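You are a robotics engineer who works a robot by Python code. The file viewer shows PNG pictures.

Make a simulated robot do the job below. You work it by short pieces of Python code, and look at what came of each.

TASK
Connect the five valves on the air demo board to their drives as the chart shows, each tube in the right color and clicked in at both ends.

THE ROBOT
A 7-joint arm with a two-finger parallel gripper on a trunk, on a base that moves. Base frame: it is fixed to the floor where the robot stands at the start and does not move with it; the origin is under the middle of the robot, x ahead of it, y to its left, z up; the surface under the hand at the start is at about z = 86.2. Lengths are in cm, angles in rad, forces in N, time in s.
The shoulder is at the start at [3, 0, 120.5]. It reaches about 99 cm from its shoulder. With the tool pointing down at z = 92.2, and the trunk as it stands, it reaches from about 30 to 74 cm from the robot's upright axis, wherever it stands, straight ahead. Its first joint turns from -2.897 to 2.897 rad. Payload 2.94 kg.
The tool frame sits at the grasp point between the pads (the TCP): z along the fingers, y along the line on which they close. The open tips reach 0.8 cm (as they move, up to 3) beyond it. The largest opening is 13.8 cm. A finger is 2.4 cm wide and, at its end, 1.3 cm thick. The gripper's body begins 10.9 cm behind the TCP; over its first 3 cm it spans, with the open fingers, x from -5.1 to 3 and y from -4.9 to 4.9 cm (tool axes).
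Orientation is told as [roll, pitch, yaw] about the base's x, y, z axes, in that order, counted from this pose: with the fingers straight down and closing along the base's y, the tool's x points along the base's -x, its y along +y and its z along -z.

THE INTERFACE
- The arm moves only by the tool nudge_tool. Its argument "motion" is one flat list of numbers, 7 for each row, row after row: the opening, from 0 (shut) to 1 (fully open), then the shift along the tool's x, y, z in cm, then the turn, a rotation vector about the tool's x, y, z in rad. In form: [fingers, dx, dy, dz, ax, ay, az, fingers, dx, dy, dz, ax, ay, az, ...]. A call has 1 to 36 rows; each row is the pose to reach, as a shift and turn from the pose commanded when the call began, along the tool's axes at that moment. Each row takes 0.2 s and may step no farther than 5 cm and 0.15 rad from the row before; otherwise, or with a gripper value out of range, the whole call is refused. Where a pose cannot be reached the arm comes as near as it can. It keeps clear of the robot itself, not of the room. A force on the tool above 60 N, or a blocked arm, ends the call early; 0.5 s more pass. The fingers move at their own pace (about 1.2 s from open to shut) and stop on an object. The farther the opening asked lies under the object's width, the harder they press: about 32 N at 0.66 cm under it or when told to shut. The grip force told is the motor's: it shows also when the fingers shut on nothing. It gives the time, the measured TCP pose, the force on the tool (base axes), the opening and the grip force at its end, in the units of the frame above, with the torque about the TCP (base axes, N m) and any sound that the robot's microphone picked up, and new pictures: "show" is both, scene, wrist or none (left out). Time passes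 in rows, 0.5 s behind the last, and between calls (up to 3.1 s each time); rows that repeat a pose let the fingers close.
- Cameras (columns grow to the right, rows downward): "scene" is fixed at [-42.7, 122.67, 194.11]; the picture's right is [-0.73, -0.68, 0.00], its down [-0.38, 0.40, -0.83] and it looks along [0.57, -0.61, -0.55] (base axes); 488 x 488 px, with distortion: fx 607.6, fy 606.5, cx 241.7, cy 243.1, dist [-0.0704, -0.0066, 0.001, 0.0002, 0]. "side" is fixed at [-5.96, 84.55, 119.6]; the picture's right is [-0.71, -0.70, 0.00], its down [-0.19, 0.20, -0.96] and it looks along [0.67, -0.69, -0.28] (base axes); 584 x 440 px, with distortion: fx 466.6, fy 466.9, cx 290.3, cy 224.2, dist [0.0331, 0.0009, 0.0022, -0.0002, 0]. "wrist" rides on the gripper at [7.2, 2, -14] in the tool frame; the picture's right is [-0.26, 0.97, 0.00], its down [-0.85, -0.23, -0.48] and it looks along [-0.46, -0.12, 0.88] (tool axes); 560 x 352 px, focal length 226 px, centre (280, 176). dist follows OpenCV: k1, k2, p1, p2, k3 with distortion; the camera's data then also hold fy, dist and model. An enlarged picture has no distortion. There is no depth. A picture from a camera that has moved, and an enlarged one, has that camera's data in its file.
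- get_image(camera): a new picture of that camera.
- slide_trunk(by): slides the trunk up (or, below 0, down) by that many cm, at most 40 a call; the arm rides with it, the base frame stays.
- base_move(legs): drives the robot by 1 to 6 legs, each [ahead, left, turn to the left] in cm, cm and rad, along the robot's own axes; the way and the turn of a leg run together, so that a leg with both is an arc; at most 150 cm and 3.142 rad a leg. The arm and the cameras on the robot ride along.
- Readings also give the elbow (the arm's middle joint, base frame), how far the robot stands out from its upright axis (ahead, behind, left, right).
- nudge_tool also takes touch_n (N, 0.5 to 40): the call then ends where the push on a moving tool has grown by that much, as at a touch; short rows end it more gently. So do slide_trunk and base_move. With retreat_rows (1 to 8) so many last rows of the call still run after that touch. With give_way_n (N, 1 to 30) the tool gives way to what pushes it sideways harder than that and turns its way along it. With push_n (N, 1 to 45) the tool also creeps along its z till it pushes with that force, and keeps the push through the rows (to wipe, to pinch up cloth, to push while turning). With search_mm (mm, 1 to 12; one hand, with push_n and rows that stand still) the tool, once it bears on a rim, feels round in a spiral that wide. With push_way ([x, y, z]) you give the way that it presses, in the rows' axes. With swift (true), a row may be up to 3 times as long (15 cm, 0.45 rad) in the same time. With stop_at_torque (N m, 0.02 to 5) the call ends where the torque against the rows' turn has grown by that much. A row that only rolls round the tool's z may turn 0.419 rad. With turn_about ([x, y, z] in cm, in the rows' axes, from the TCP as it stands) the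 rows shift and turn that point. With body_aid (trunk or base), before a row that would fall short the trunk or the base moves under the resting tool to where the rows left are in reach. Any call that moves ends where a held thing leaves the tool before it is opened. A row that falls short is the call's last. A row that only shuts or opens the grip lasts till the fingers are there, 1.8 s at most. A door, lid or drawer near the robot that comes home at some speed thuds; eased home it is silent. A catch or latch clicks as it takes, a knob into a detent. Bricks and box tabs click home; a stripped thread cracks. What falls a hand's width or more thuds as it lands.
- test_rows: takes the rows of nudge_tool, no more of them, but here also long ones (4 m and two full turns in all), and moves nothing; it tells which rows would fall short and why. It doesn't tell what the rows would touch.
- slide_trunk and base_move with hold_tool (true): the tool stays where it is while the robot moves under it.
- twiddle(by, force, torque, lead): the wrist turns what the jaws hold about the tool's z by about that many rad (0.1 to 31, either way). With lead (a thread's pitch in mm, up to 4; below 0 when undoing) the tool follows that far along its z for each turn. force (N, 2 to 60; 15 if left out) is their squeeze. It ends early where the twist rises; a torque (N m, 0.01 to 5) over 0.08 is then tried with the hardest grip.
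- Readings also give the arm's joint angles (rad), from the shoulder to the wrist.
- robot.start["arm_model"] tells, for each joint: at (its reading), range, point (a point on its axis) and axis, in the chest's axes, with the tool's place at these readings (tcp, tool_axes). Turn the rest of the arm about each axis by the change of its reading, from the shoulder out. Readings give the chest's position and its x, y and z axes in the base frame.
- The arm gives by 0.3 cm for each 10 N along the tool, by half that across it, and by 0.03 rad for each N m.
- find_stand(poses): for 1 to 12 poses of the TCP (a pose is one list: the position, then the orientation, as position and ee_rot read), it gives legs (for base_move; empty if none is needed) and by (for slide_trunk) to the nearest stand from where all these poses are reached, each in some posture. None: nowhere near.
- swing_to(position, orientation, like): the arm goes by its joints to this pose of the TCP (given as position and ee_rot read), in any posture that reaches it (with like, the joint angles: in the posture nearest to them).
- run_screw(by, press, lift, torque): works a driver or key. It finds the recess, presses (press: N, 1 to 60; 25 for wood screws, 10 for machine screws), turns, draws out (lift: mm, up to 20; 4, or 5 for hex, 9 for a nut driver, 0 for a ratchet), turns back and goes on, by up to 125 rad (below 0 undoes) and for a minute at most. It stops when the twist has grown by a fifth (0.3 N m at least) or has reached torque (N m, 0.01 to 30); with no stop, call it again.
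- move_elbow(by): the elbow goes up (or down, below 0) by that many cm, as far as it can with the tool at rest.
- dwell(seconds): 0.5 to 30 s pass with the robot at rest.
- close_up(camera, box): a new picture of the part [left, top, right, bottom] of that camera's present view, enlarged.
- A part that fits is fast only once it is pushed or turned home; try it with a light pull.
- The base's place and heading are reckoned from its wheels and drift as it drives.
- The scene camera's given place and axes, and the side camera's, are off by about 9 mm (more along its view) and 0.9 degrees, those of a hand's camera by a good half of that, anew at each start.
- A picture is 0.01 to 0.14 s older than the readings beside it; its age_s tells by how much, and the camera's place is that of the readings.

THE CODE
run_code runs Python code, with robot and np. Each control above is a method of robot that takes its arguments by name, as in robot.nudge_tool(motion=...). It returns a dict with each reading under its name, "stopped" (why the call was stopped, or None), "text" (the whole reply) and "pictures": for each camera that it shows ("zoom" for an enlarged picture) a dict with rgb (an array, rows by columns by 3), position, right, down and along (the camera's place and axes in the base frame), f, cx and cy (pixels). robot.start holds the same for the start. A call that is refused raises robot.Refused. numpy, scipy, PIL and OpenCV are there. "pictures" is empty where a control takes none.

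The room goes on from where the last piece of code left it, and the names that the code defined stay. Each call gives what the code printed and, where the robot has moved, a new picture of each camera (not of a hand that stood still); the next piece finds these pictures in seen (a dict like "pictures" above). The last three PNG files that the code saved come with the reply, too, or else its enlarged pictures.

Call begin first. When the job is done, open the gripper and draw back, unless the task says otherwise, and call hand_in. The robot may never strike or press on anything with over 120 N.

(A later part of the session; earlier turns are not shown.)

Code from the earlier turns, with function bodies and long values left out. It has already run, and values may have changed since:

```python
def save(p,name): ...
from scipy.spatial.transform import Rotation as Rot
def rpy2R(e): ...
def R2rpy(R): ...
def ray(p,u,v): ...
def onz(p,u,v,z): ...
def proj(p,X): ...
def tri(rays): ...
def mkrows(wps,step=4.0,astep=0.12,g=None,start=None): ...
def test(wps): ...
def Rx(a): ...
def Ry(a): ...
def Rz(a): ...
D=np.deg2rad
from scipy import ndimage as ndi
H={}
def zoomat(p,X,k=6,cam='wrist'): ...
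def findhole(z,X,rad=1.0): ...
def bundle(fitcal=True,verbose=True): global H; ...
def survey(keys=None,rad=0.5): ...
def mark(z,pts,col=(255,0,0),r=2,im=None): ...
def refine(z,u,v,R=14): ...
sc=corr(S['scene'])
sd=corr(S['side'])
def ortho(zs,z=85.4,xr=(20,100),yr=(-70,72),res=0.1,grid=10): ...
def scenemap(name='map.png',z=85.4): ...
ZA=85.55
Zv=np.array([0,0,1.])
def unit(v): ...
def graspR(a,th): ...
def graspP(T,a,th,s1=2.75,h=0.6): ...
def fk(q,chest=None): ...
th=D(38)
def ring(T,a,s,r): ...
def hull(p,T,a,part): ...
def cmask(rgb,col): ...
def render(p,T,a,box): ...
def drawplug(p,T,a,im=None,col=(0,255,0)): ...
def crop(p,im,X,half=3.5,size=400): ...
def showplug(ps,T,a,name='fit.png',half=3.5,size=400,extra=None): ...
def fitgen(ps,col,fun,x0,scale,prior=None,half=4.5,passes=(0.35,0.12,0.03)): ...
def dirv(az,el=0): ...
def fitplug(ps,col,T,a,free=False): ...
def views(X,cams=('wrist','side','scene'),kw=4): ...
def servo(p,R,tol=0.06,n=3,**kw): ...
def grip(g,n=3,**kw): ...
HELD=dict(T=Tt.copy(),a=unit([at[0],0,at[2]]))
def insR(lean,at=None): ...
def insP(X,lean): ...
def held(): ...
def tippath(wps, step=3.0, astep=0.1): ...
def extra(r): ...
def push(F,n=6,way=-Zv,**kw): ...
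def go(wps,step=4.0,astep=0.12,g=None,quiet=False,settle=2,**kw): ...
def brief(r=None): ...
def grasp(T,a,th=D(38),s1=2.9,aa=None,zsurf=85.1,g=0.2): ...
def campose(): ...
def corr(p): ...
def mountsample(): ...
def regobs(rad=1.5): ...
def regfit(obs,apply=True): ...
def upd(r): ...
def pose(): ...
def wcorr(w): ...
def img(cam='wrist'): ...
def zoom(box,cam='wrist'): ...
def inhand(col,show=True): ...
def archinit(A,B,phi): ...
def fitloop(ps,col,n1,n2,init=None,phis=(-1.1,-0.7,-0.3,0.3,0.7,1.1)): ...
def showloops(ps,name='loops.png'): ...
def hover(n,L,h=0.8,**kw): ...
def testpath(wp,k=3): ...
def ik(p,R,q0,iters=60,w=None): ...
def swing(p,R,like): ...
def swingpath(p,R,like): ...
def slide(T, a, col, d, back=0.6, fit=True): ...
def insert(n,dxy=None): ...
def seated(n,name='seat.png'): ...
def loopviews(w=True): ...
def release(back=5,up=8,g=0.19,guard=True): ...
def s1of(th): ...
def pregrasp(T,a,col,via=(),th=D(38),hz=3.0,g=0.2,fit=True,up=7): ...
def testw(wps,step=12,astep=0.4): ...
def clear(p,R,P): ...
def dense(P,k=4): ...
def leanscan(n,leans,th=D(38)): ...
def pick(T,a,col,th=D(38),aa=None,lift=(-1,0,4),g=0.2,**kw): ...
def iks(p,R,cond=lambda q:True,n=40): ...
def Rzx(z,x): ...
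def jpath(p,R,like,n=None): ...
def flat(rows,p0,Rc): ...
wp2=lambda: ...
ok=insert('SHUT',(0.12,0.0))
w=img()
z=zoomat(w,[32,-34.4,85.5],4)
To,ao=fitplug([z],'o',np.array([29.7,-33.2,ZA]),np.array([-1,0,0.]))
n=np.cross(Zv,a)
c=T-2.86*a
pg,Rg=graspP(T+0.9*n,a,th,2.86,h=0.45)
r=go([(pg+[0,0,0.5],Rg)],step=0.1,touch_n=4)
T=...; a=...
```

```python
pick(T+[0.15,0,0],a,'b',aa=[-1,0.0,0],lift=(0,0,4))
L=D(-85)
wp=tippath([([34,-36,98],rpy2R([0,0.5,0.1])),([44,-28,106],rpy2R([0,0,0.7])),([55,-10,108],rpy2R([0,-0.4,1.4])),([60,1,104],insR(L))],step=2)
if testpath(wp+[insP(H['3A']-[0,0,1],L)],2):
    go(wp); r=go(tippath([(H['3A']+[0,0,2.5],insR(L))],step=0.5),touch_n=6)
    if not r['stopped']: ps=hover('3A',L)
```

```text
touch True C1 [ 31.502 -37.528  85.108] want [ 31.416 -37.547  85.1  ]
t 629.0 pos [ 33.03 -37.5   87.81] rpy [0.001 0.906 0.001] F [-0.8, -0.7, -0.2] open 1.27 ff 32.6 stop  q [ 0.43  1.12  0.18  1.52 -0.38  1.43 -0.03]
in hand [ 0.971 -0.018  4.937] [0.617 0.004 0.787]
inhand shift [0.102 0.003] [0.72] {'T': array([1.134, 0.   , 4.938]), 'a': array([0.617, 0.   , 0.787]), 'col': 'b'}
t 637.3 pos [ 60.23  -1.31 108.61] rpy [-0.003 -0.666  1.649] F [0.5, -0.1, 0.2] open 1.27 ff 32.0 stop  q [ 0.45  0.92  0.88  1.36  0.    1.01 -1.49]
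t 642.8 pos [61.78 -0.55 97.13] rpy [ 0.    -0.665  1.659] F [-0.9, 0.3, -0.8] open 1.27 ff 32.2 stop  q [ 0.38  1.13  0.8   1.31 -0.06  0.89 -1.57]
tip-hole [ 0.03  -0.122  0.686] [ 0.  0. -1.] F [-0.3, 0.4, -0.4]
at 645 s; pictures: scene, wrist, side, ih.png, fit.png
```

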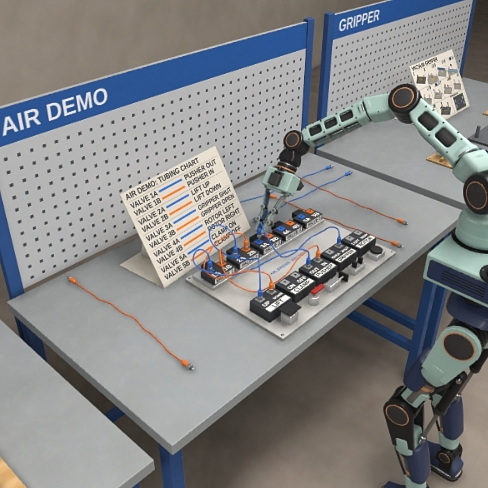

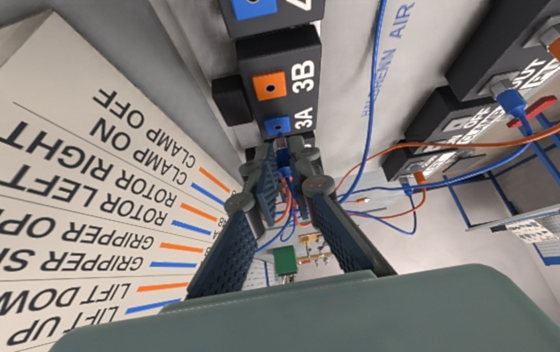

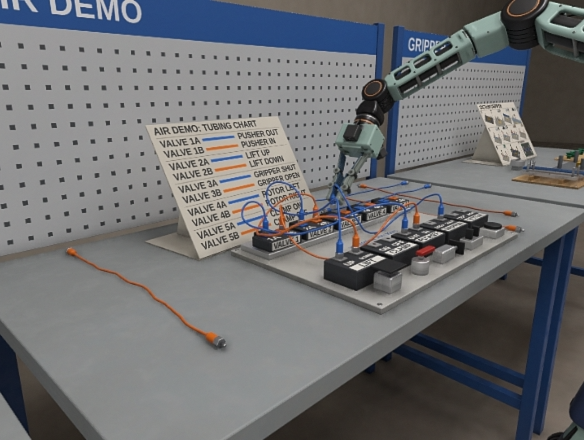

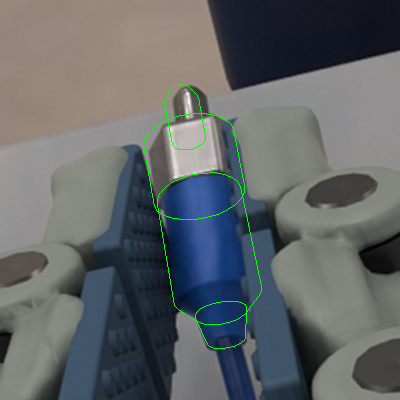

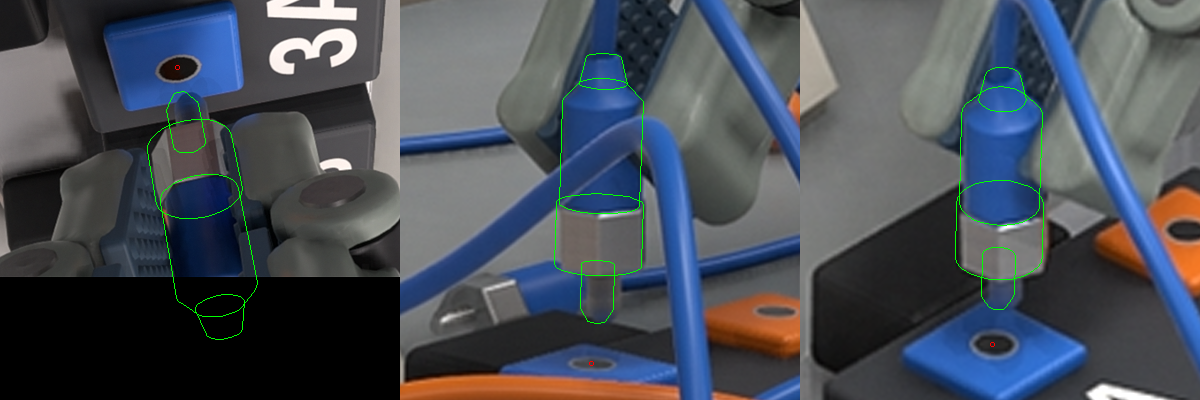

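```python
ok=insert('3A',(0.09,0.14))
if ok: ok=release(back=5,up=10)
seated('3A')
wps=[([48,-8,114],rpy2R([0,-0.1,0.6])),([42,-20,114],rpy2R([0,0,0.3]))]
if testw(wps): go(wps,g=0.7)
save(zoomat(sc,[52,0,95],2.8,'scene'),'a.png')
```

```text
touch at [ 0.04   0.025 -0.24 ] [0.4, -0.7, -0.3]
push 7 tip [61.608  1.754 89.69 ] F [-1.0, -1.4, 8.0] open 1.27 ['mean force: [-0.54, -0.5, 5.5]']
push 17 tip [61.615  1.662 89.207] F [-2.2, -1.3, 15.9] open 1.27 ['mean force: [-1.41, -1.24, 12.94]', 'heard: snap']
SNAP [ 0.121 -0.025 -0.886]
push 2 tip [61.592  1.659 89.208] F [-0.9, 0.1, 1.7] open 1.27 ['mean force: [-0.97, -0.07, 6.4]']
push 4 tip [61.587  1.763 89.266] F [-1.1, -0.8, -4.1] open 1.27 ['mean force: [0.27, -0.19, -5.32]']
PULL TEST held
push 1.5 tip [61.591  1.77  89.263] F [-0.8, -2.1, 5.0] open 1.27 ['mean force: [-1.55, -1.82, 2.38]']
t 656.1 pos [61.88 -0.45 93.65] rpy [ 0.007 -0.664  1.652] F [0.0, -0.2, -0.2] open 2.66 ff 0.0 stop  q [ 0.36  1.19  0.78  1.29 -0.07  0.86 -1.59]
t 662.7 pos [ 62.09  -3.69 107.3 ] rpy [ 0.007 -0.664  1.652] F [1.0, 0.2, -0.5] open 2.66 ff 0.1 stop  q [ 0.44  0.98  0.86  1.27 -0.01  1.08 -1.53]
t 666.2 pos [ 42.02 -19.92 114.  ] rpy [ 0.004 -0.007  0.292] F [0.6, 0.4, -0.6] open 9.69 ff 0.0 stop  q [ 0.31  0.11  0.37  2.01 -0.04  1.03 -0.21]
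at 666 s; pictures: scene, wrist, side, seat.png, a.png
```

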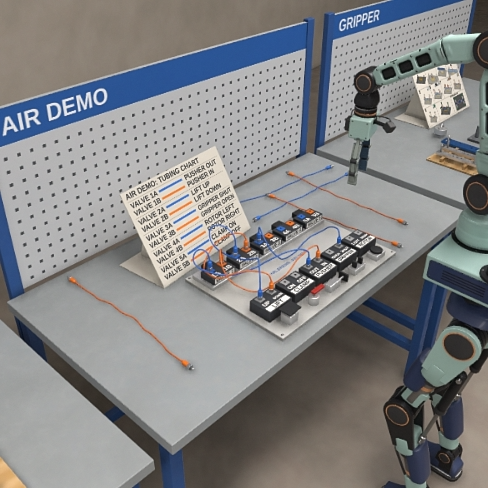

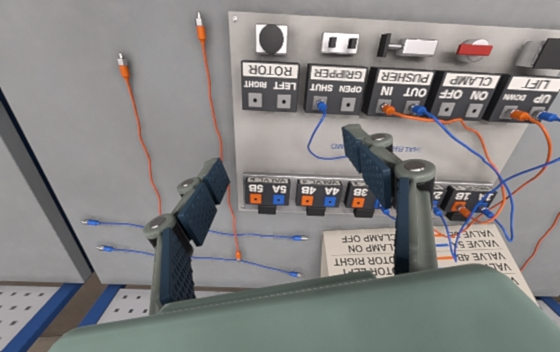

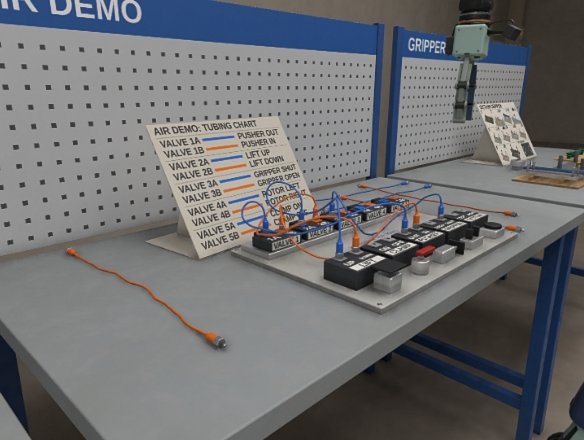

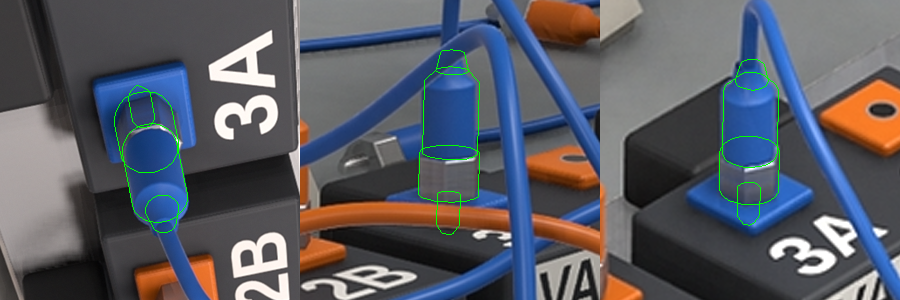

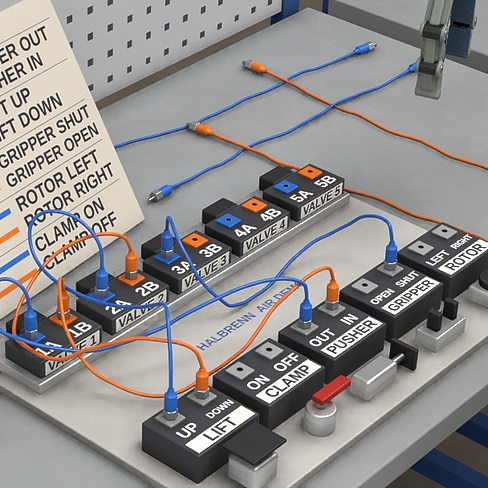

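```python
T=np.array([85.3,-29.5,ZA]); a=unit([1,0.05,0]); pg,Rg=graspP(T,a,th,s1of(th),h=0.45)
iks(pg,Rg,lambda q:q[6]>0)
```

```text
[-0.44  1.53 -1.06  1.36  2.51  0.78  1.51] elbow [ 37.  -9. 121.]
[-0.2   1.28 -0.57  1.36  2.43  0.56  1.06] elbow [ 38. -17. 128.]
[ 0.03  1.19 -0.21  1.36  2.5   0.4   0.66] elbow [ 38. -23. 131.]
[0.2  1.18 0.06 1.36 2.67 0.32 0.27] elbow [ 37. -28. 131.]
[ 0.35  1.2   0.3   1.36 -0.17 -0.27  2.9 ] elbow [ 36. -33. 131.]
[ 0.43  1.23  0.42  1.36  0.01 -0.26  2.62] elbow [ 35. -35. 130.]
[ 0.57  1.31  0.67  1.36  0.39 -0.3   2.03] elbow [ 34. -39. 127.]
[ 0.84  1.74  1.34  1.36  0.71 -0.6   0.98] elbow [ 29. -46. 114.]
at 666 s; pictures: none, as the robot has not moved
```

```python
wps=[([48,-32,115],rpy2R([0,0,-1.0])),([56,-34,114],rpy2R([0,0.1,-2.5]))]
if testw(wps): go(wps,g=0.2)
like=[0.5,1.0,0.55,1.5,0.3,-0.2,2.3]
swingpath(pg+[0,0,12],Rg,like)
swing(pg+[0,0,12],Rg,like)
T,a=pregrasp(T,a,'o')
```

```text
t 671.9 pos [ 55.98 -34.07 113.92] rpy [ 0.004  0.092 -2.505] F [-0.5, 0.1, 0.2] open 2.81 ff 0.0 stop  q [ 0.19  0.46 -0.1   1.51  0.13  1.12  2.17]
[ 0.451  0.98   0.451  1.463  0.38  -0.135  2.33 ] 3.8014975471495534e-06
[ 56. -34. 114.] [ 54. -35. 141.] [ 22. -26. 151.]
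[ 60. -33. 111.] [ 55. -35. 138.] [ 24. -27. 150.]
[ 64. -32. 108.] [ 57. -34. 134.] [ 25. -27. 149.]
[ 68. -31. 106.] [ 58. -34. 131.] [ 27. -28. 147.]
[ 71. -30. 104.] [ 58. -33. 128.] [ 28. -29. 146.]
[ 74. -29. 103.] [ 59. -33. 125.] [ 29. -31. 144.]
[ 77. -29. 102.] [ 59. -32. 122.] [ 30. -32. 142.]
[ 79. -29. 101.] [ 59. -31. 119.] [ 31. -33. 140.]
[ 81. -30. 100.] [ 59. -31. 117.] [ 32. -34. 138.]
swing to q [ 0.45  0.98  0.45  1.46  0.38 -0.13  2.33] err 0.0 min z tcp 99.8 max x 80.9 min elbow z 138.3
[]
t 674.7 pos [ 80.87 -29.84  99.87] rpy [ 0.006  0.905 -3.092] F [-0.3, 0.9, 0.6] open 2.81 ff 0.1 stop  q [ 0.46  0.98  0.47  1.46  0.47 -0.14  2.22]
t 676.1 pos [ 80.88 -29.64  90.9 ] rpy [-0.003  0.912 -3.097] F [0.3, 0.0, -0.3] open 2.81 ff 0.1 stop  q [ 0.51  1.2   0.55  1.4   0.27 -0.26  2.28]
plug [ 85.564 -29.368  85.55 ] [0.999 0.048 0.   ] q [1.]
at 676 s; pictures: scene, wrist, side, fit.png
```

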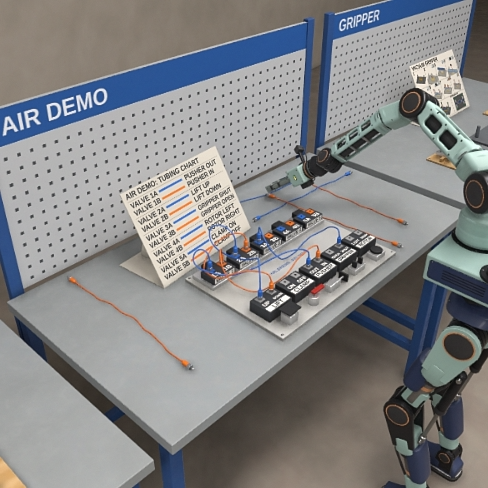

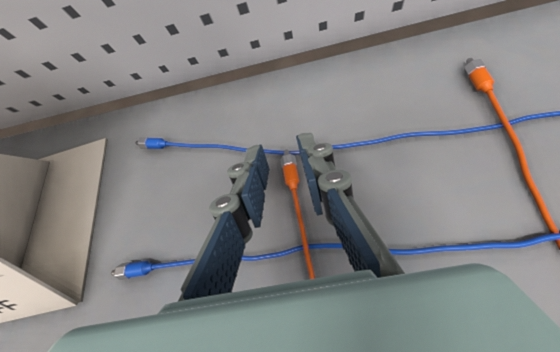

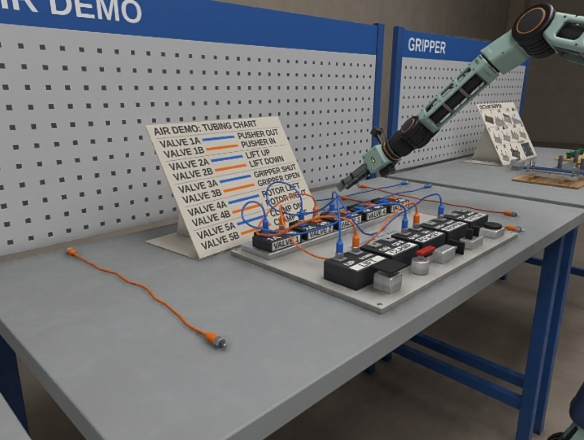

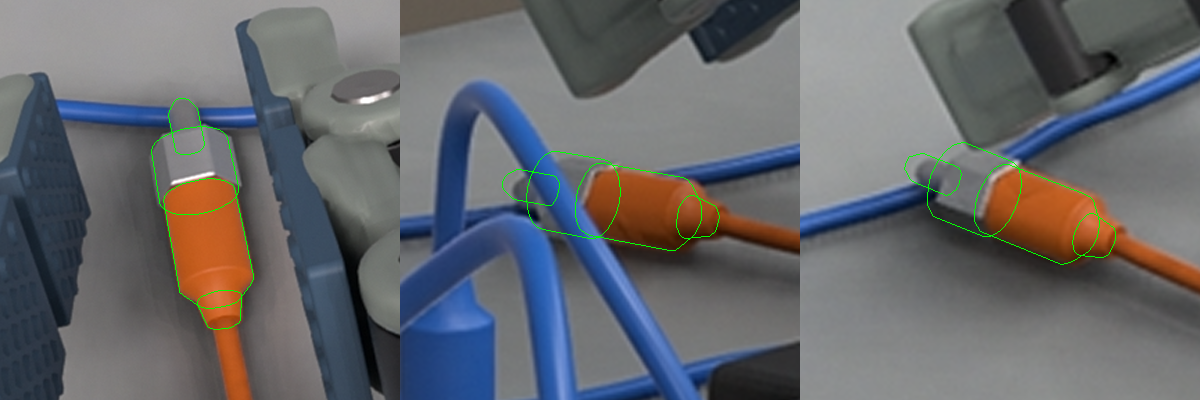

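```python
pick(T-[0.1,0,0],a,'o',lift=(-1,0,5))
p,R=pose(); go([(p+[-3,0,7],R)],step=2)
rows,q=jpath([60,-16,111],rpy2R([0,0,-1.9]),[0,0.6,0.2,1.5,0,1.0,2.0])
print(q,[tuple((r[0]+r[1]@HELD['T']).round(0).astype(int).tolist()) for r in rows[::3]])
try: swing([60,-16,111],rpy2R([0,0,-1.9]),q)
except robot.Refused as e:
    print(e)
    if testpath(rows,1): go(rows)
L=D(160)
wp=tippath([([50,-8,104],rpy2R([0,-0.2,-1.0])),([42,-8,101],insR(L))],step=2)
if testpath(wp+[insP(H['OPEN']-[0,0,1],L)],2):
    go(wp); r=go(tippath([(H['OPEN']+[0,0,2.5],insR(L))],step=0.5),touch_n=6)
    if not r['stopped']: ps=hover('OPEN',L)
```

```text
touch True C1 [ 82.657 -29.434  85.019] want [ 82.609 -29.506  85.1  ]
t 683.0 pos [ 81.1  -29.51  87.67] rpy [-0.005  0.913 -3.107] F [-0.1, -0.3, 0.6] open 1.27 ff 32.0 stop  q [ 0.51  1.28  0.56  1.36  0.25 -0.29  2.26]
in hand [0.979 0.196 4.77 ] [ 0.611 -0.006  0.791]
inhand shift [0.008 0.011] [0.81] {'T': array([1.084, 0.   , 4.696]), 'a': array([0.611, 0.   , 0.791]), 'col': 'o'}
t 686.1 pos [ 77.21 -29.63  99.79] rpy [-0.013  0.907 -3.114] F [0.1, 0.0, 0.5] open 1.27 ff 32.2 stop  q [ 0.57  0.94  0.57  1.63  0.39 -0.24  2.27]
[-0.017  0.62   0.131  1.339 -0.082  1.188  2.054] [(81, -27, 98), (80, -21, 98), (77, -16, 98), (73, -14, 99), (68, -13, 101), (63, -14, 104)]
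swing to q [-0.02  0.62  0.13  1.34 -0.08  1.19  2.05] err 0.0 min z tcp 99.8 max x 77.1 min elbow z 139.7
[]
t 689.2 pos [ 60.08 -16.08 110.85] rpy [-0.004  0.002 -1.904] F [0.3, -0.5, -0.6] open 1.27 ff 31.8 stop  q [-0.02  0.62  0.11  1.34 -0.07  1.19  2.04]
t 693.4 pos [ 40.18  -7.41 105.38] rpy [-0.005 -0.653 -0.349] F [0.3, -1.1, -0.3] open 1.27 ff 31.4 stop  q [-0.56  0.16  0.2   2.46 -1.31  0.63  2.25]
t 697.4 pos [40.19 -7.86 96.91] rpy [ 0.    -0.662 -0.352] F [0.5, 0.7, 0.0] open 1.27 ff 32.1 stop  q [-0.58  0.44  0.17  2.49 -1.76  0.66  2.77]
tip-hole [-0.034 -0.087  0.741] [ 0.004 -0.002 -1.   ] F [0.6, 0.4, -0.2]
at 699 s; pictures: scene, wrist, side, ih.png, fit.png
```

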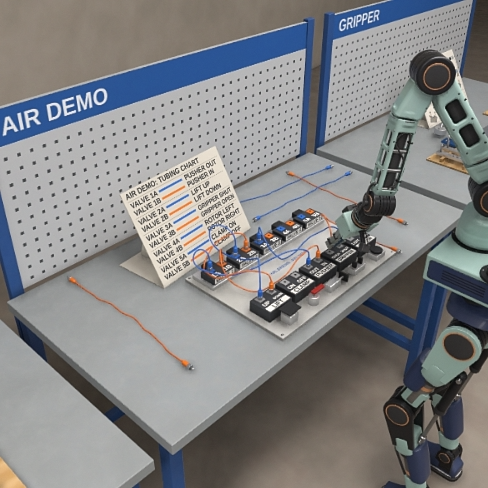

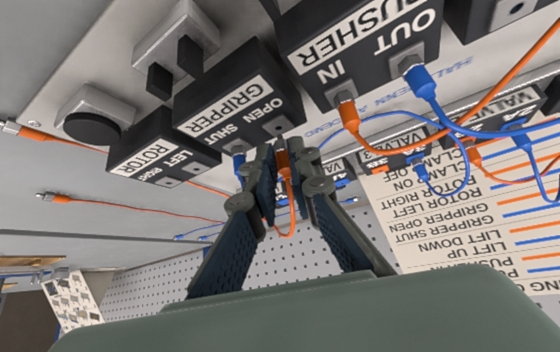

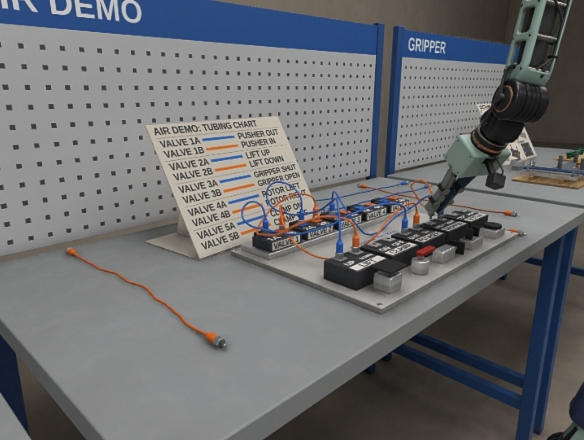

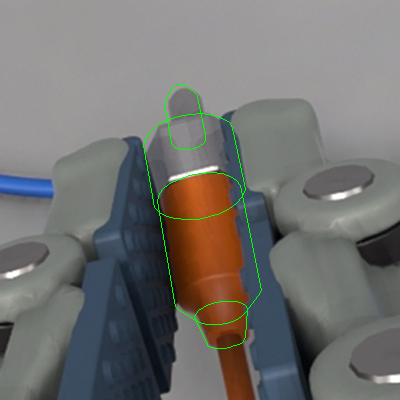

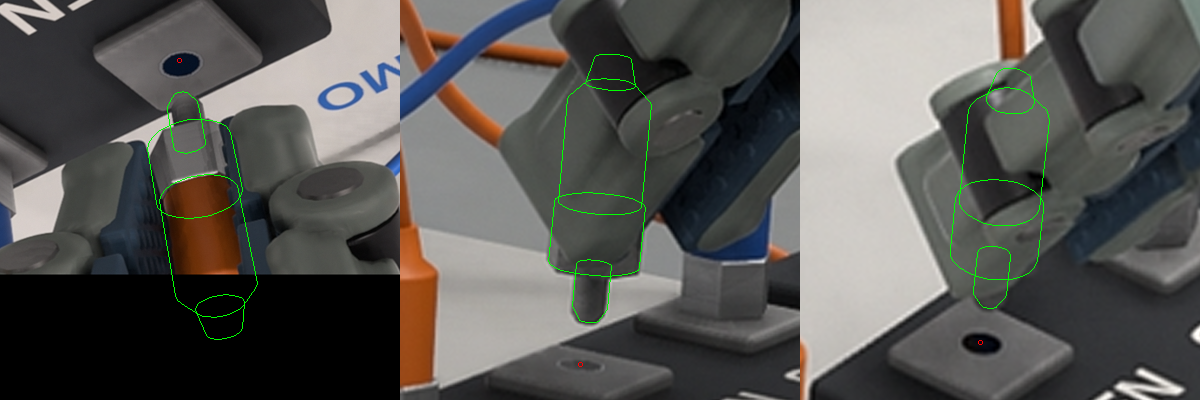

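```python
def release2(endp,ende,back=(-1.5,0.6)):
    push(2,4); r=push(4,5,way=Zv); ok=r['contact_force'][2]<-2; print('PULL TEST','held' if ok else 'NOT HELD')
    if not ok: return False
    push(1.5,3); grip(0.19,3)
    p,R=pose(); R2=Rot.from_rotvec(0.3*unit(np.cross(R[:,2],-Zv))).as_matrix()@R; b=-unit([R[0,2],R[1,2],0])
    wps=[(p+b*1.5+[0,0,2.5],R),(p+b*2.5+[0,0,8],R2),(np.array(endp,float),rpy2R(ende))]
    if testw(wps,3,0.1): return not go(wps,step=0.5,astep=0.04,touch_n=5)['stopped']
ok=insert('OPEN',(0.13,0.0))
if ok: ok=release2([38,-9,111],[0,-0.1,-0.3])
seated('OPEN')
if ok:
    go([([38,-32,113],rpy2R([0,0.15,0]))],g=0.8)
    w=img(); ortho([zoomat(w,[40,-32,85],1.6)],85.5,(20,65),(-52,-8),0.07,5).save('a.png')
```

```text
touch at [ 0.135 -0.015 -0.28 ] [-0.3, 0.0, -1.8]
push 7 tip [41.912 -8.779 89.777] F [-3.1, -2.1, 7.1] open 1.27 ['mean force: [-2.47, -1.18, 5.78]']
push 17 tip [41.86  -8.679 89.239] F [-3.4, -2.3, 16.1] open 1.27 ['mean force: [-3.35, -1.41, 12.59]', 'heard: snap']
SNAP [ 0.007  0.023 -0.896]
push 2 tip [41.854 -8.687 89.243] F [-1.5, -1.6, 3.1] open 1.27 ['mean force: [-2.37, -0.81, 5.34]']
push 4 tip [42.002 -8.682 89.217] F [-3.2, -0.6, -4.3] open 1.27 ['mean force: [-1.47, -1.53, -4.49]']
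PULL TEST held
push 1.5 tip [42.008 -8.687 89.215] F [-4.3, -1.5, 7.0] open 1.27 ['mean force: [-4.03, -1.13, 0.97]']
t 711.1 pos [40.22 -7.98 93.58] rpy [-0.004 -0.659 -0.357] F [1.7, 0.6, -0.1] open 2.64 ff 0.1 stop  q [-0.57  0.56  0.17  2.48 -1.9   0.7   2.92]
t 719.7 pos [ 37.98  -9.24 110.8 ] rpy [ 0.007 -0.099 -0.3  ] F [0.1, 0.0, 0.0] open 2.64 ff 0.0 stop  q [-0.01  0.05  0.38  2.18 -0.1   0.84  0.76]
t 721.6 pos [ 38.11 -31.98 113.03] rpy [-0.001  0.15  -0.007] F [0.0, 0.3, 0.2] open 11.05 ff 0.1 stop  q [ 0.34  0.16  0.09  1.97 -0.06  1.15 -0.22]
at 722 s; pictures: scene, wrist, side, seat.png, a.png
```

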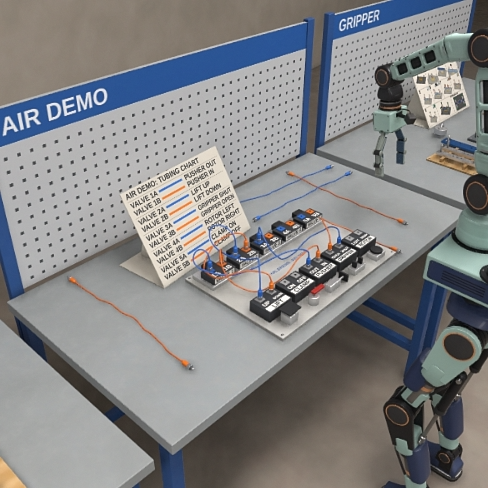

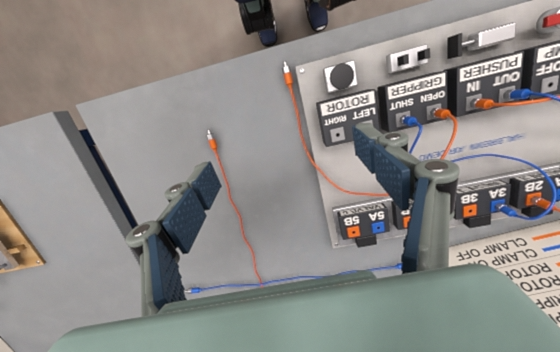

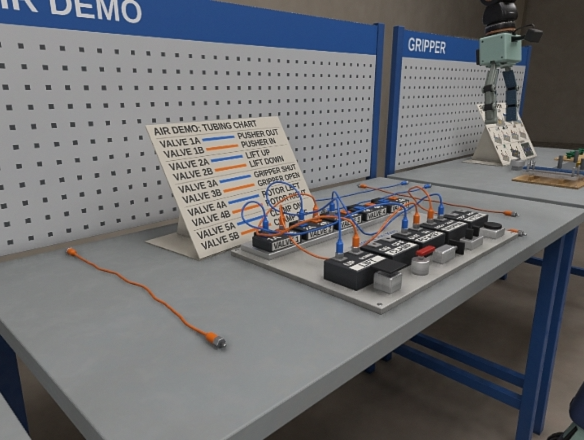

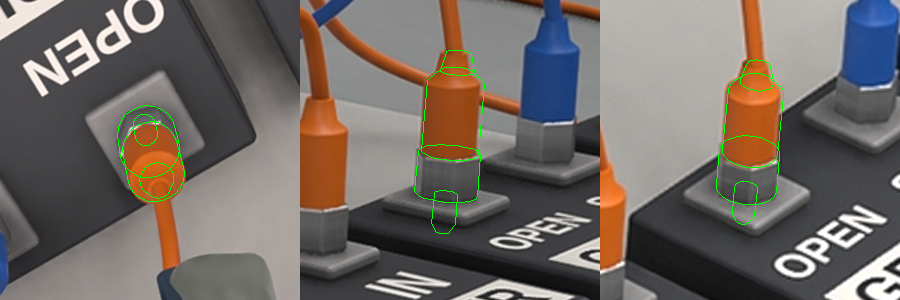

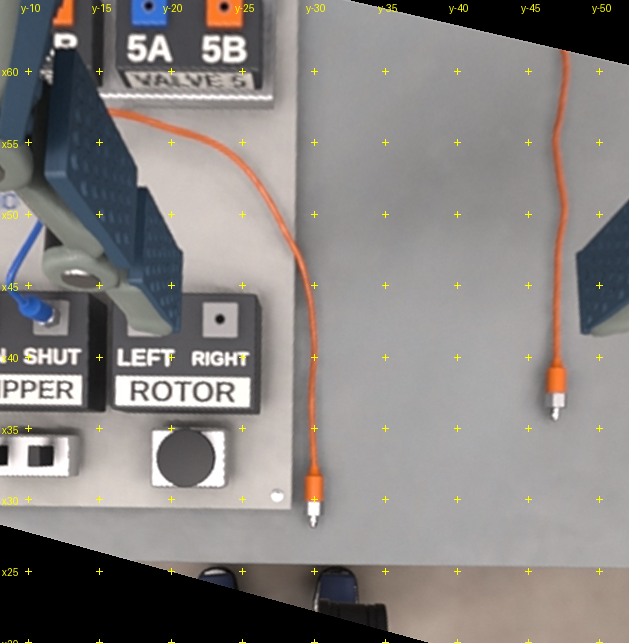

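```python
w=img(); z1=zoomat(w,[48,-28,86],3); z2=zoomat(sc,[48,-28,86],6,'scene')
def tubez(ps,col,xy,zr=(85,92)):
    # height at which the colour masks of all views agree, near a ray of the first view
    o=ps[0]['position']; d=np.array([xy[0],xy[1],85.5])-o; best=None
    dts=[ndi.distance_transform_edt(cmask(p['rgb'],col)<0.5) for p in ps[1:]]
    out=[]
    for z in np.arange(zr[0],zr[1],0.1):
        X=o+d*(z-o[2])/d[2]; e=sum(ndi.map_coordinates(dt,proj(p,X)[0][::-1,None],order=1,mode='nearest')[0] for p,dt in zip(ps[1:],dts)); out.append((e,z,X))
    m=min(e for e,z,X in out); return np.mean([X for e,z,X in out if e<=m+0.01],0),m
for xy in [(55,-23.6),(52.5,-26.2),(50,-27.6),(47,-29.0),(44,-29.8)]: print(tubez([z1,z2],'o',xy))
save(np.hstack([z1['rgb'],z2['rgb'][68:420]]),'a.png')
```

```text
(array([ 53.763, -23.974,  87.937]), np.float64(0.0))
(array([ 51.58, -26.39,  87.55]), np.float64(0.0))
(array([ 49.453, -27.684,  86.9  ]), np.float64(0.0))
(array([ 46.856, -29.012,  85.95 ]), np.float64(0.0))
(array([ 43.987, -29.8  ,  85.55 ]), np.float64(44.442619936540964))
at 722 s; pictures: a.png
```

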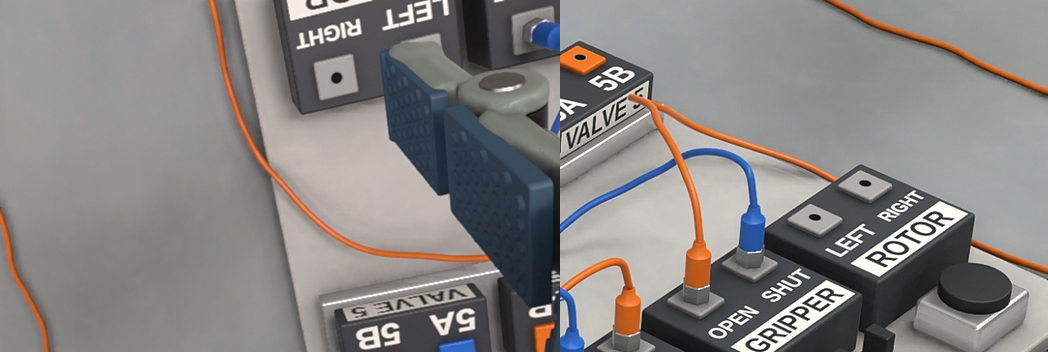

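```python
R1_=rpy2R([0,0,0.55])
go([([51.6,-26.4,104],R1_)],g=0.2,settle=4)
r=go([([51.6,-26.4,93],R1_)],step=2)
r=go([([51.6,-26.4,89.5],R1_)],step=0.3,touch_n=4)
grip(0.07,3)
r=go([([49.5,-32,89.5],rpy2R([0,0,0.4])),([47,-34,88.15],rpy2R([0,0,0.15])),([38,-35,88.1],rpy2R([0,0,0]))],step=0.4,astep=0.03,touch_n=5)
w=img(); save(zoomat(w,[35,-33,85.5],2.5),'a.png')
```

```text
t 723.5 pos [ 51.58 -26.63 103.95] rpy [-0.003  0.003  0.551] F [0.7, 0.4, 0.6] open 2.7 ff 0.1 stop  q [ 0.26  0.49  0.21  1.78 -0.13  0.88 -0.54]
t 725.3 pos [ 51.64 -26.2   93.01] rpy [ 0.    -0.003  0.548] F [-0.7, 0.6, -0.4] open 2.7 ff 0.2 stop  q [ 0.23  0.69  0.17  1.83 -0.18  0.64 -0.5 ]
t 728.3 pos [ 51.7  -26.36  89.48] rpy [ 0.    -0.003  0.548] F [-0.2, 0.9, 0.5] open 2.7 ff 0.1 stop  q [ 0.22  0.76  0.16  1.82 -0.19  0.57 -0.5 ]
t 729.5 pos [ 51.7  -26.36  89.48] rpy [ 0.    -0.003  0.548] F [-0.7, 0.5, 0.8] open 0.88 ff 0.0 stop  q [ 0.22  0.76  0.16  1.82 -0.19  0.57 -0.5 ]
t 740.4 pos [ 38.02 -34.9   88.18] rpy [ 0.012 -0.001 -0.001] F [1.4, 3.1, 0.4] open 0.95 ff 1.7 stop stopped in row 14: the force on the tool changed b q [ 0.4   0.63  0.04  2.22 -0.04  0.3  -0.32]
at 740 s; pictures: scene, wrist, side, a.png
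```

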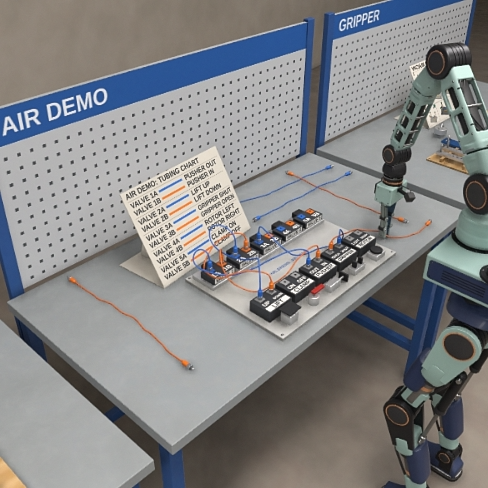

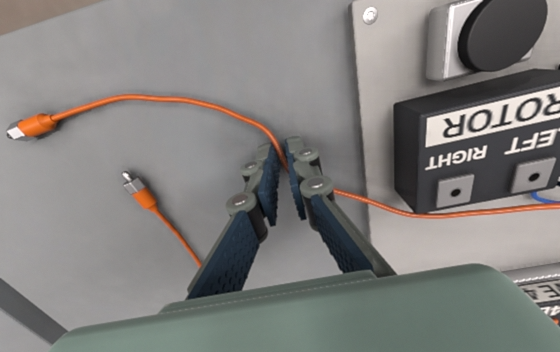

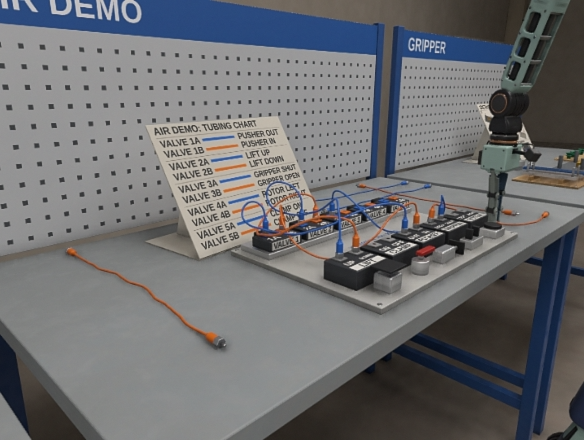

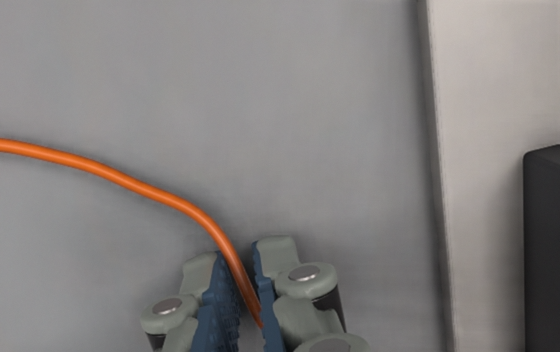

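```python
p,R=pose()
go([(p+[2.5,1.5,0.1],R)],step=0.4)
grip(0.25,3)
p,R=pose(); go([(p+[0,0,8],R)],step=1,touch_n=5)
go([([40,-30,112],rpy2R([0,0.1,0]))],g=0.8)
seated('OPEN','s1.png'); seated('SHUT','s2.png')
w=img(); ortho([w,zoomat(w,[38,-38,85],1.5)],85.5,(20,65),(-62,-8),0.07,5).save('a.png')
```

```text
t 742.5 pos [ 40.6  -33.38  88.13] rpy [ 0.01   0.001 -0.003] F [-0.1, 0.2, 0.1] open 0.87 ff 0.2 stop  q [ 0.34  0.65  0.03  2.15 -0.04  0.34 -0.28]
t 743.7 pos [ 40.6  -33.38  88.13] rpy [ 0.01   0.001 -0.003] F [-0.2, -0.3, 0.5] open 3.49 ff 0.2 stop  q [ 0.34  0.65  0.03  2.15 -0.04  0.34 -0.28]
t 747.5 pos [ 40.55 -33.35  96.17] rpy [ 0.01   0.001 -0.003] F [-0.2, -0.9, 0.2] open 3.49 ff 0.0 stop  q [ 0.35  0.44  0.04  2.16 -0.02  0.54 -0.28]
t 749.0 pos [ 40.08 -29.99 112.05] rpy [-0.006  0.092 -0.001] F [0.6, -0.3, 0.9] open 11.0 ff 0.0 stop  q [ 0.26  0.17  0.06  1.99 -0.04  1.08 -0.18]
at 749 s; pictures: scene, wrist, side, s1.png, s2.png, a.png
```

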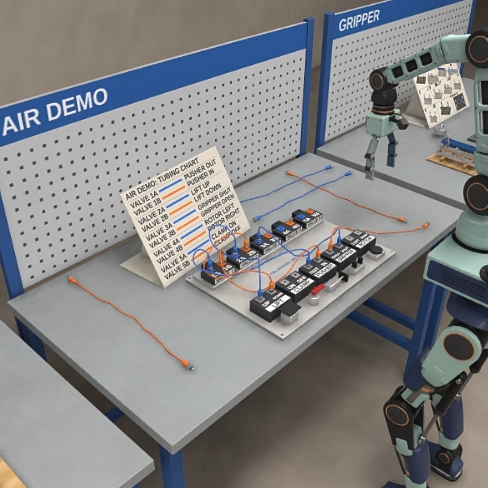

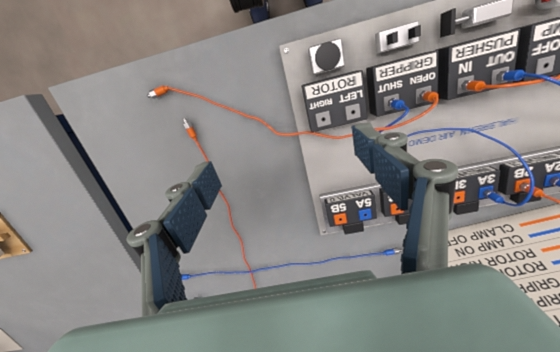

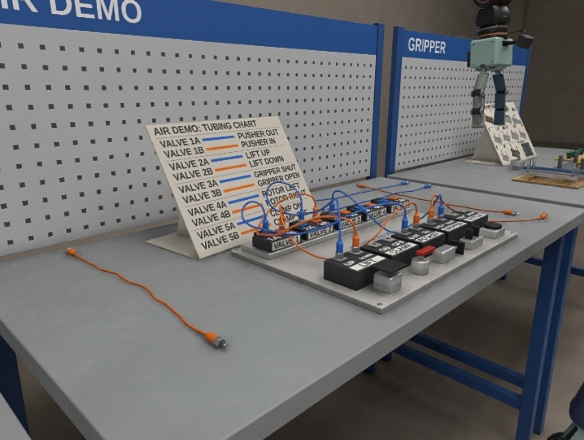

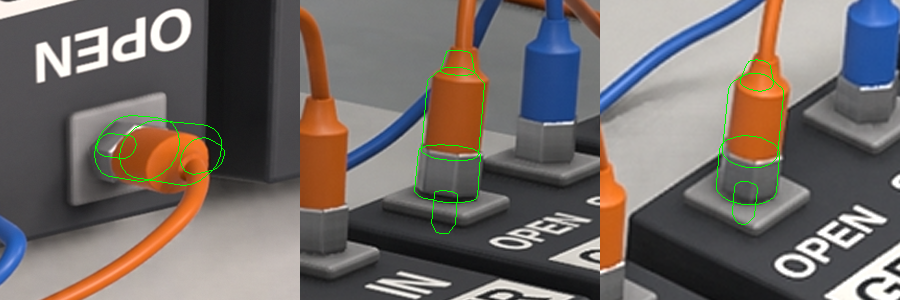

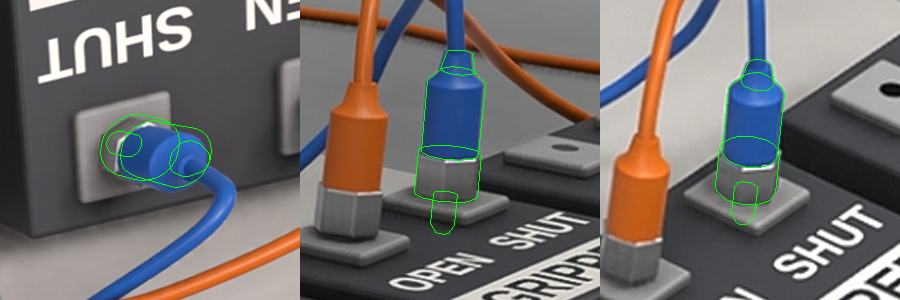

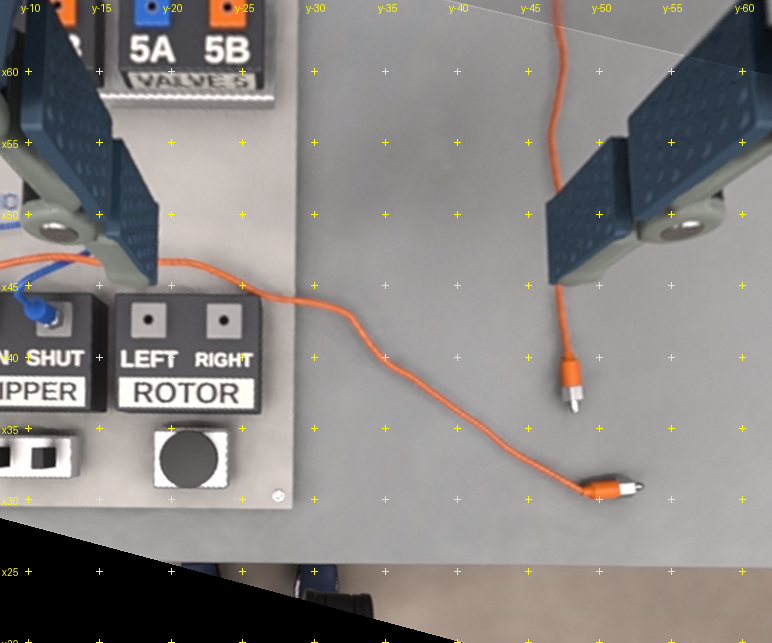

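```python
T,a=pregrasp([30.9,-53.2,ZA],[0.06,-1,0],'o',via=[([34,-46,110],rpy2R([0,0.2,1.0]))])
pick(T-0.1*a,a,'o',lift=(0,1,4))
L=D(-85)
wp=tippath([([36,-45,99],rpy2R([0,0.4,1.6])),([48,-30,106],rpy2R([0,0,1.6])),([57,-12,108],rpy2R([0,-0.4,1.6])),([60,-4,104],insR(L))],step=2)
if testpath(wp+[insP(H['3B']-[0,0,1],L)],2):
    r=go(wp); r=go(tippath([(H['3B']+[0,0,2.5],insR(L))],step=0.5),touch_n=6)
    if not r['stopped']: ps=hover('3B',L)
```

```text
t 753.5 pos [ 30.24 -48.63  90.69] rpy [0.006 0.905 1.629] F [-1.1, 0.1, -0.4] open 2.74 ff 0.0 stop  q [ 0.1   0.83 -0.1   2.47 -1.94  0.88  0.21]
plug [ 31.084 -53.026  85.55 ] [ 0.087 -0.996  0.   ] q [0.99]
touch True C1 [ 30.912 -50.027  84.955] want [ 30.826 -50.08   85.1  ]
t 760.0 pos [ 30.7  -48.46  87.66] rpy [-0.013  0.91   1.645] F [0.2, -0.1, 0.0] open 1.27 ff 31.7 stop  q [ 0.11  0.93 -0.09  2.44 -2.02  0.92  0.32]
in hand [1.052 0.084 4.826] [0.614 0.    0.79 ]
inhand shift [-0.084  0.023] [0.79] {'T': array([1.1  , 0.   , 4.679]), 'a': array([0.614, 0.   , 0.79 ]), 'col': 'o'}
t 768.9 pos [ 60.35  -5.96 108.33] rpy [-0.004 -0.664  1.654] F [0.2, -0.4, -0.3] open 1.27 ff 31.5 stop  q [ 0.35  0.81  0.55  1.37  0.32  1.09 -1.76]
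t 774.3 pos [61.64 -5.15 97.03] rpy [ 0.005 -0.659  1.649] F [-0.5, -0.7, 0.0] open 1.27 ff 32.4 stop  q [ 0.31  1.02  0.52  1.33  0.27  0.94 -1.83]
tip-hole [0.17  0.008 0.747] [ 0.003  0.004 -1.   ] F [0.2, -0.3, 0.2]
at 776 s; pictures: scene, wrist, side, ih.png, fit.png
```

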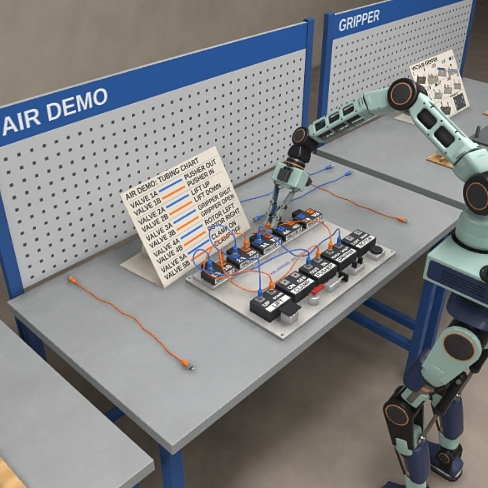

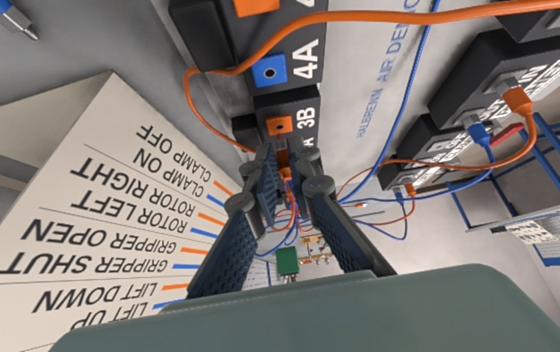

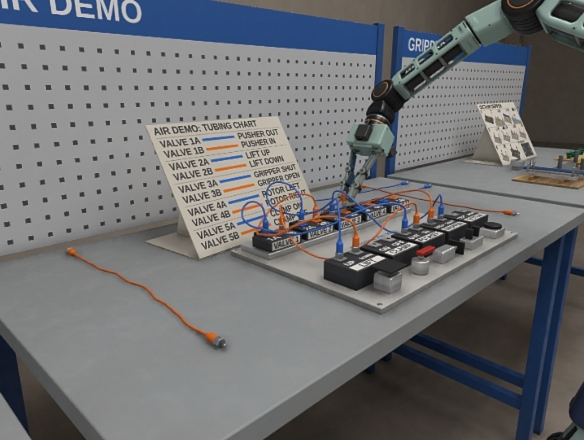

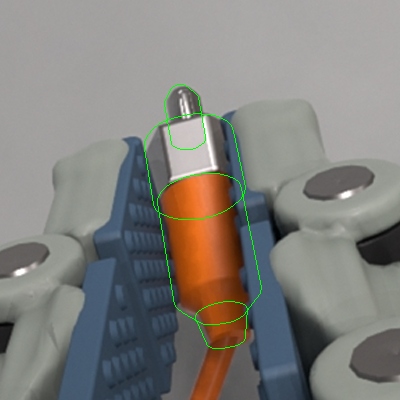

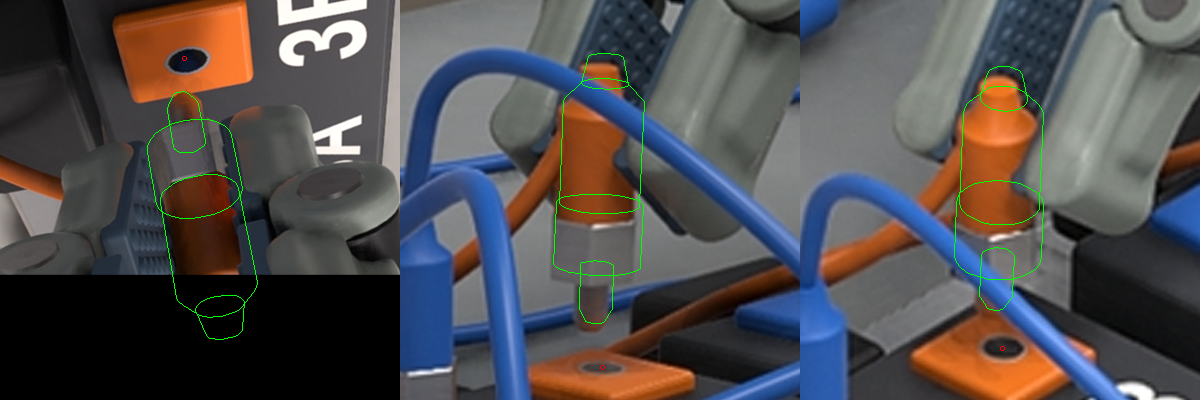

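```python
a1=zoomat(sc,[56,-8,94],5,'scene')
go(tippath([([59,-6,104],insR(L)),([54,-16,113],insR(L))],step=1))
X=held()[0]
save(np.hstack([a1['rgb'],zoomat(sc,[52,-14,105],4,'scene')['rgb']]),'a.png'); save(zoomat(sd,[52,-14,105],3,'side'),'b.png'); save(np.hstack([zoomat(sd,X+[0,0,3],6,'side')['rgb'][:352],zoomat(img(),X+[0,0,4],3)['rgb']]),'c.png')
```

```text
t 782.6 pos [ 54.3  -17.96 117.53] rpy [-0.001 -0.661  1.655] F [0.6, -0.5, 0.3] open 1.27 ff 31.9 stop  q [ 0.65  0.58  0.6   1.48  0.34  1.32 -1.87]
at 783 s; pictures: scene, wrist, side, a.png, b.png, c.png
```

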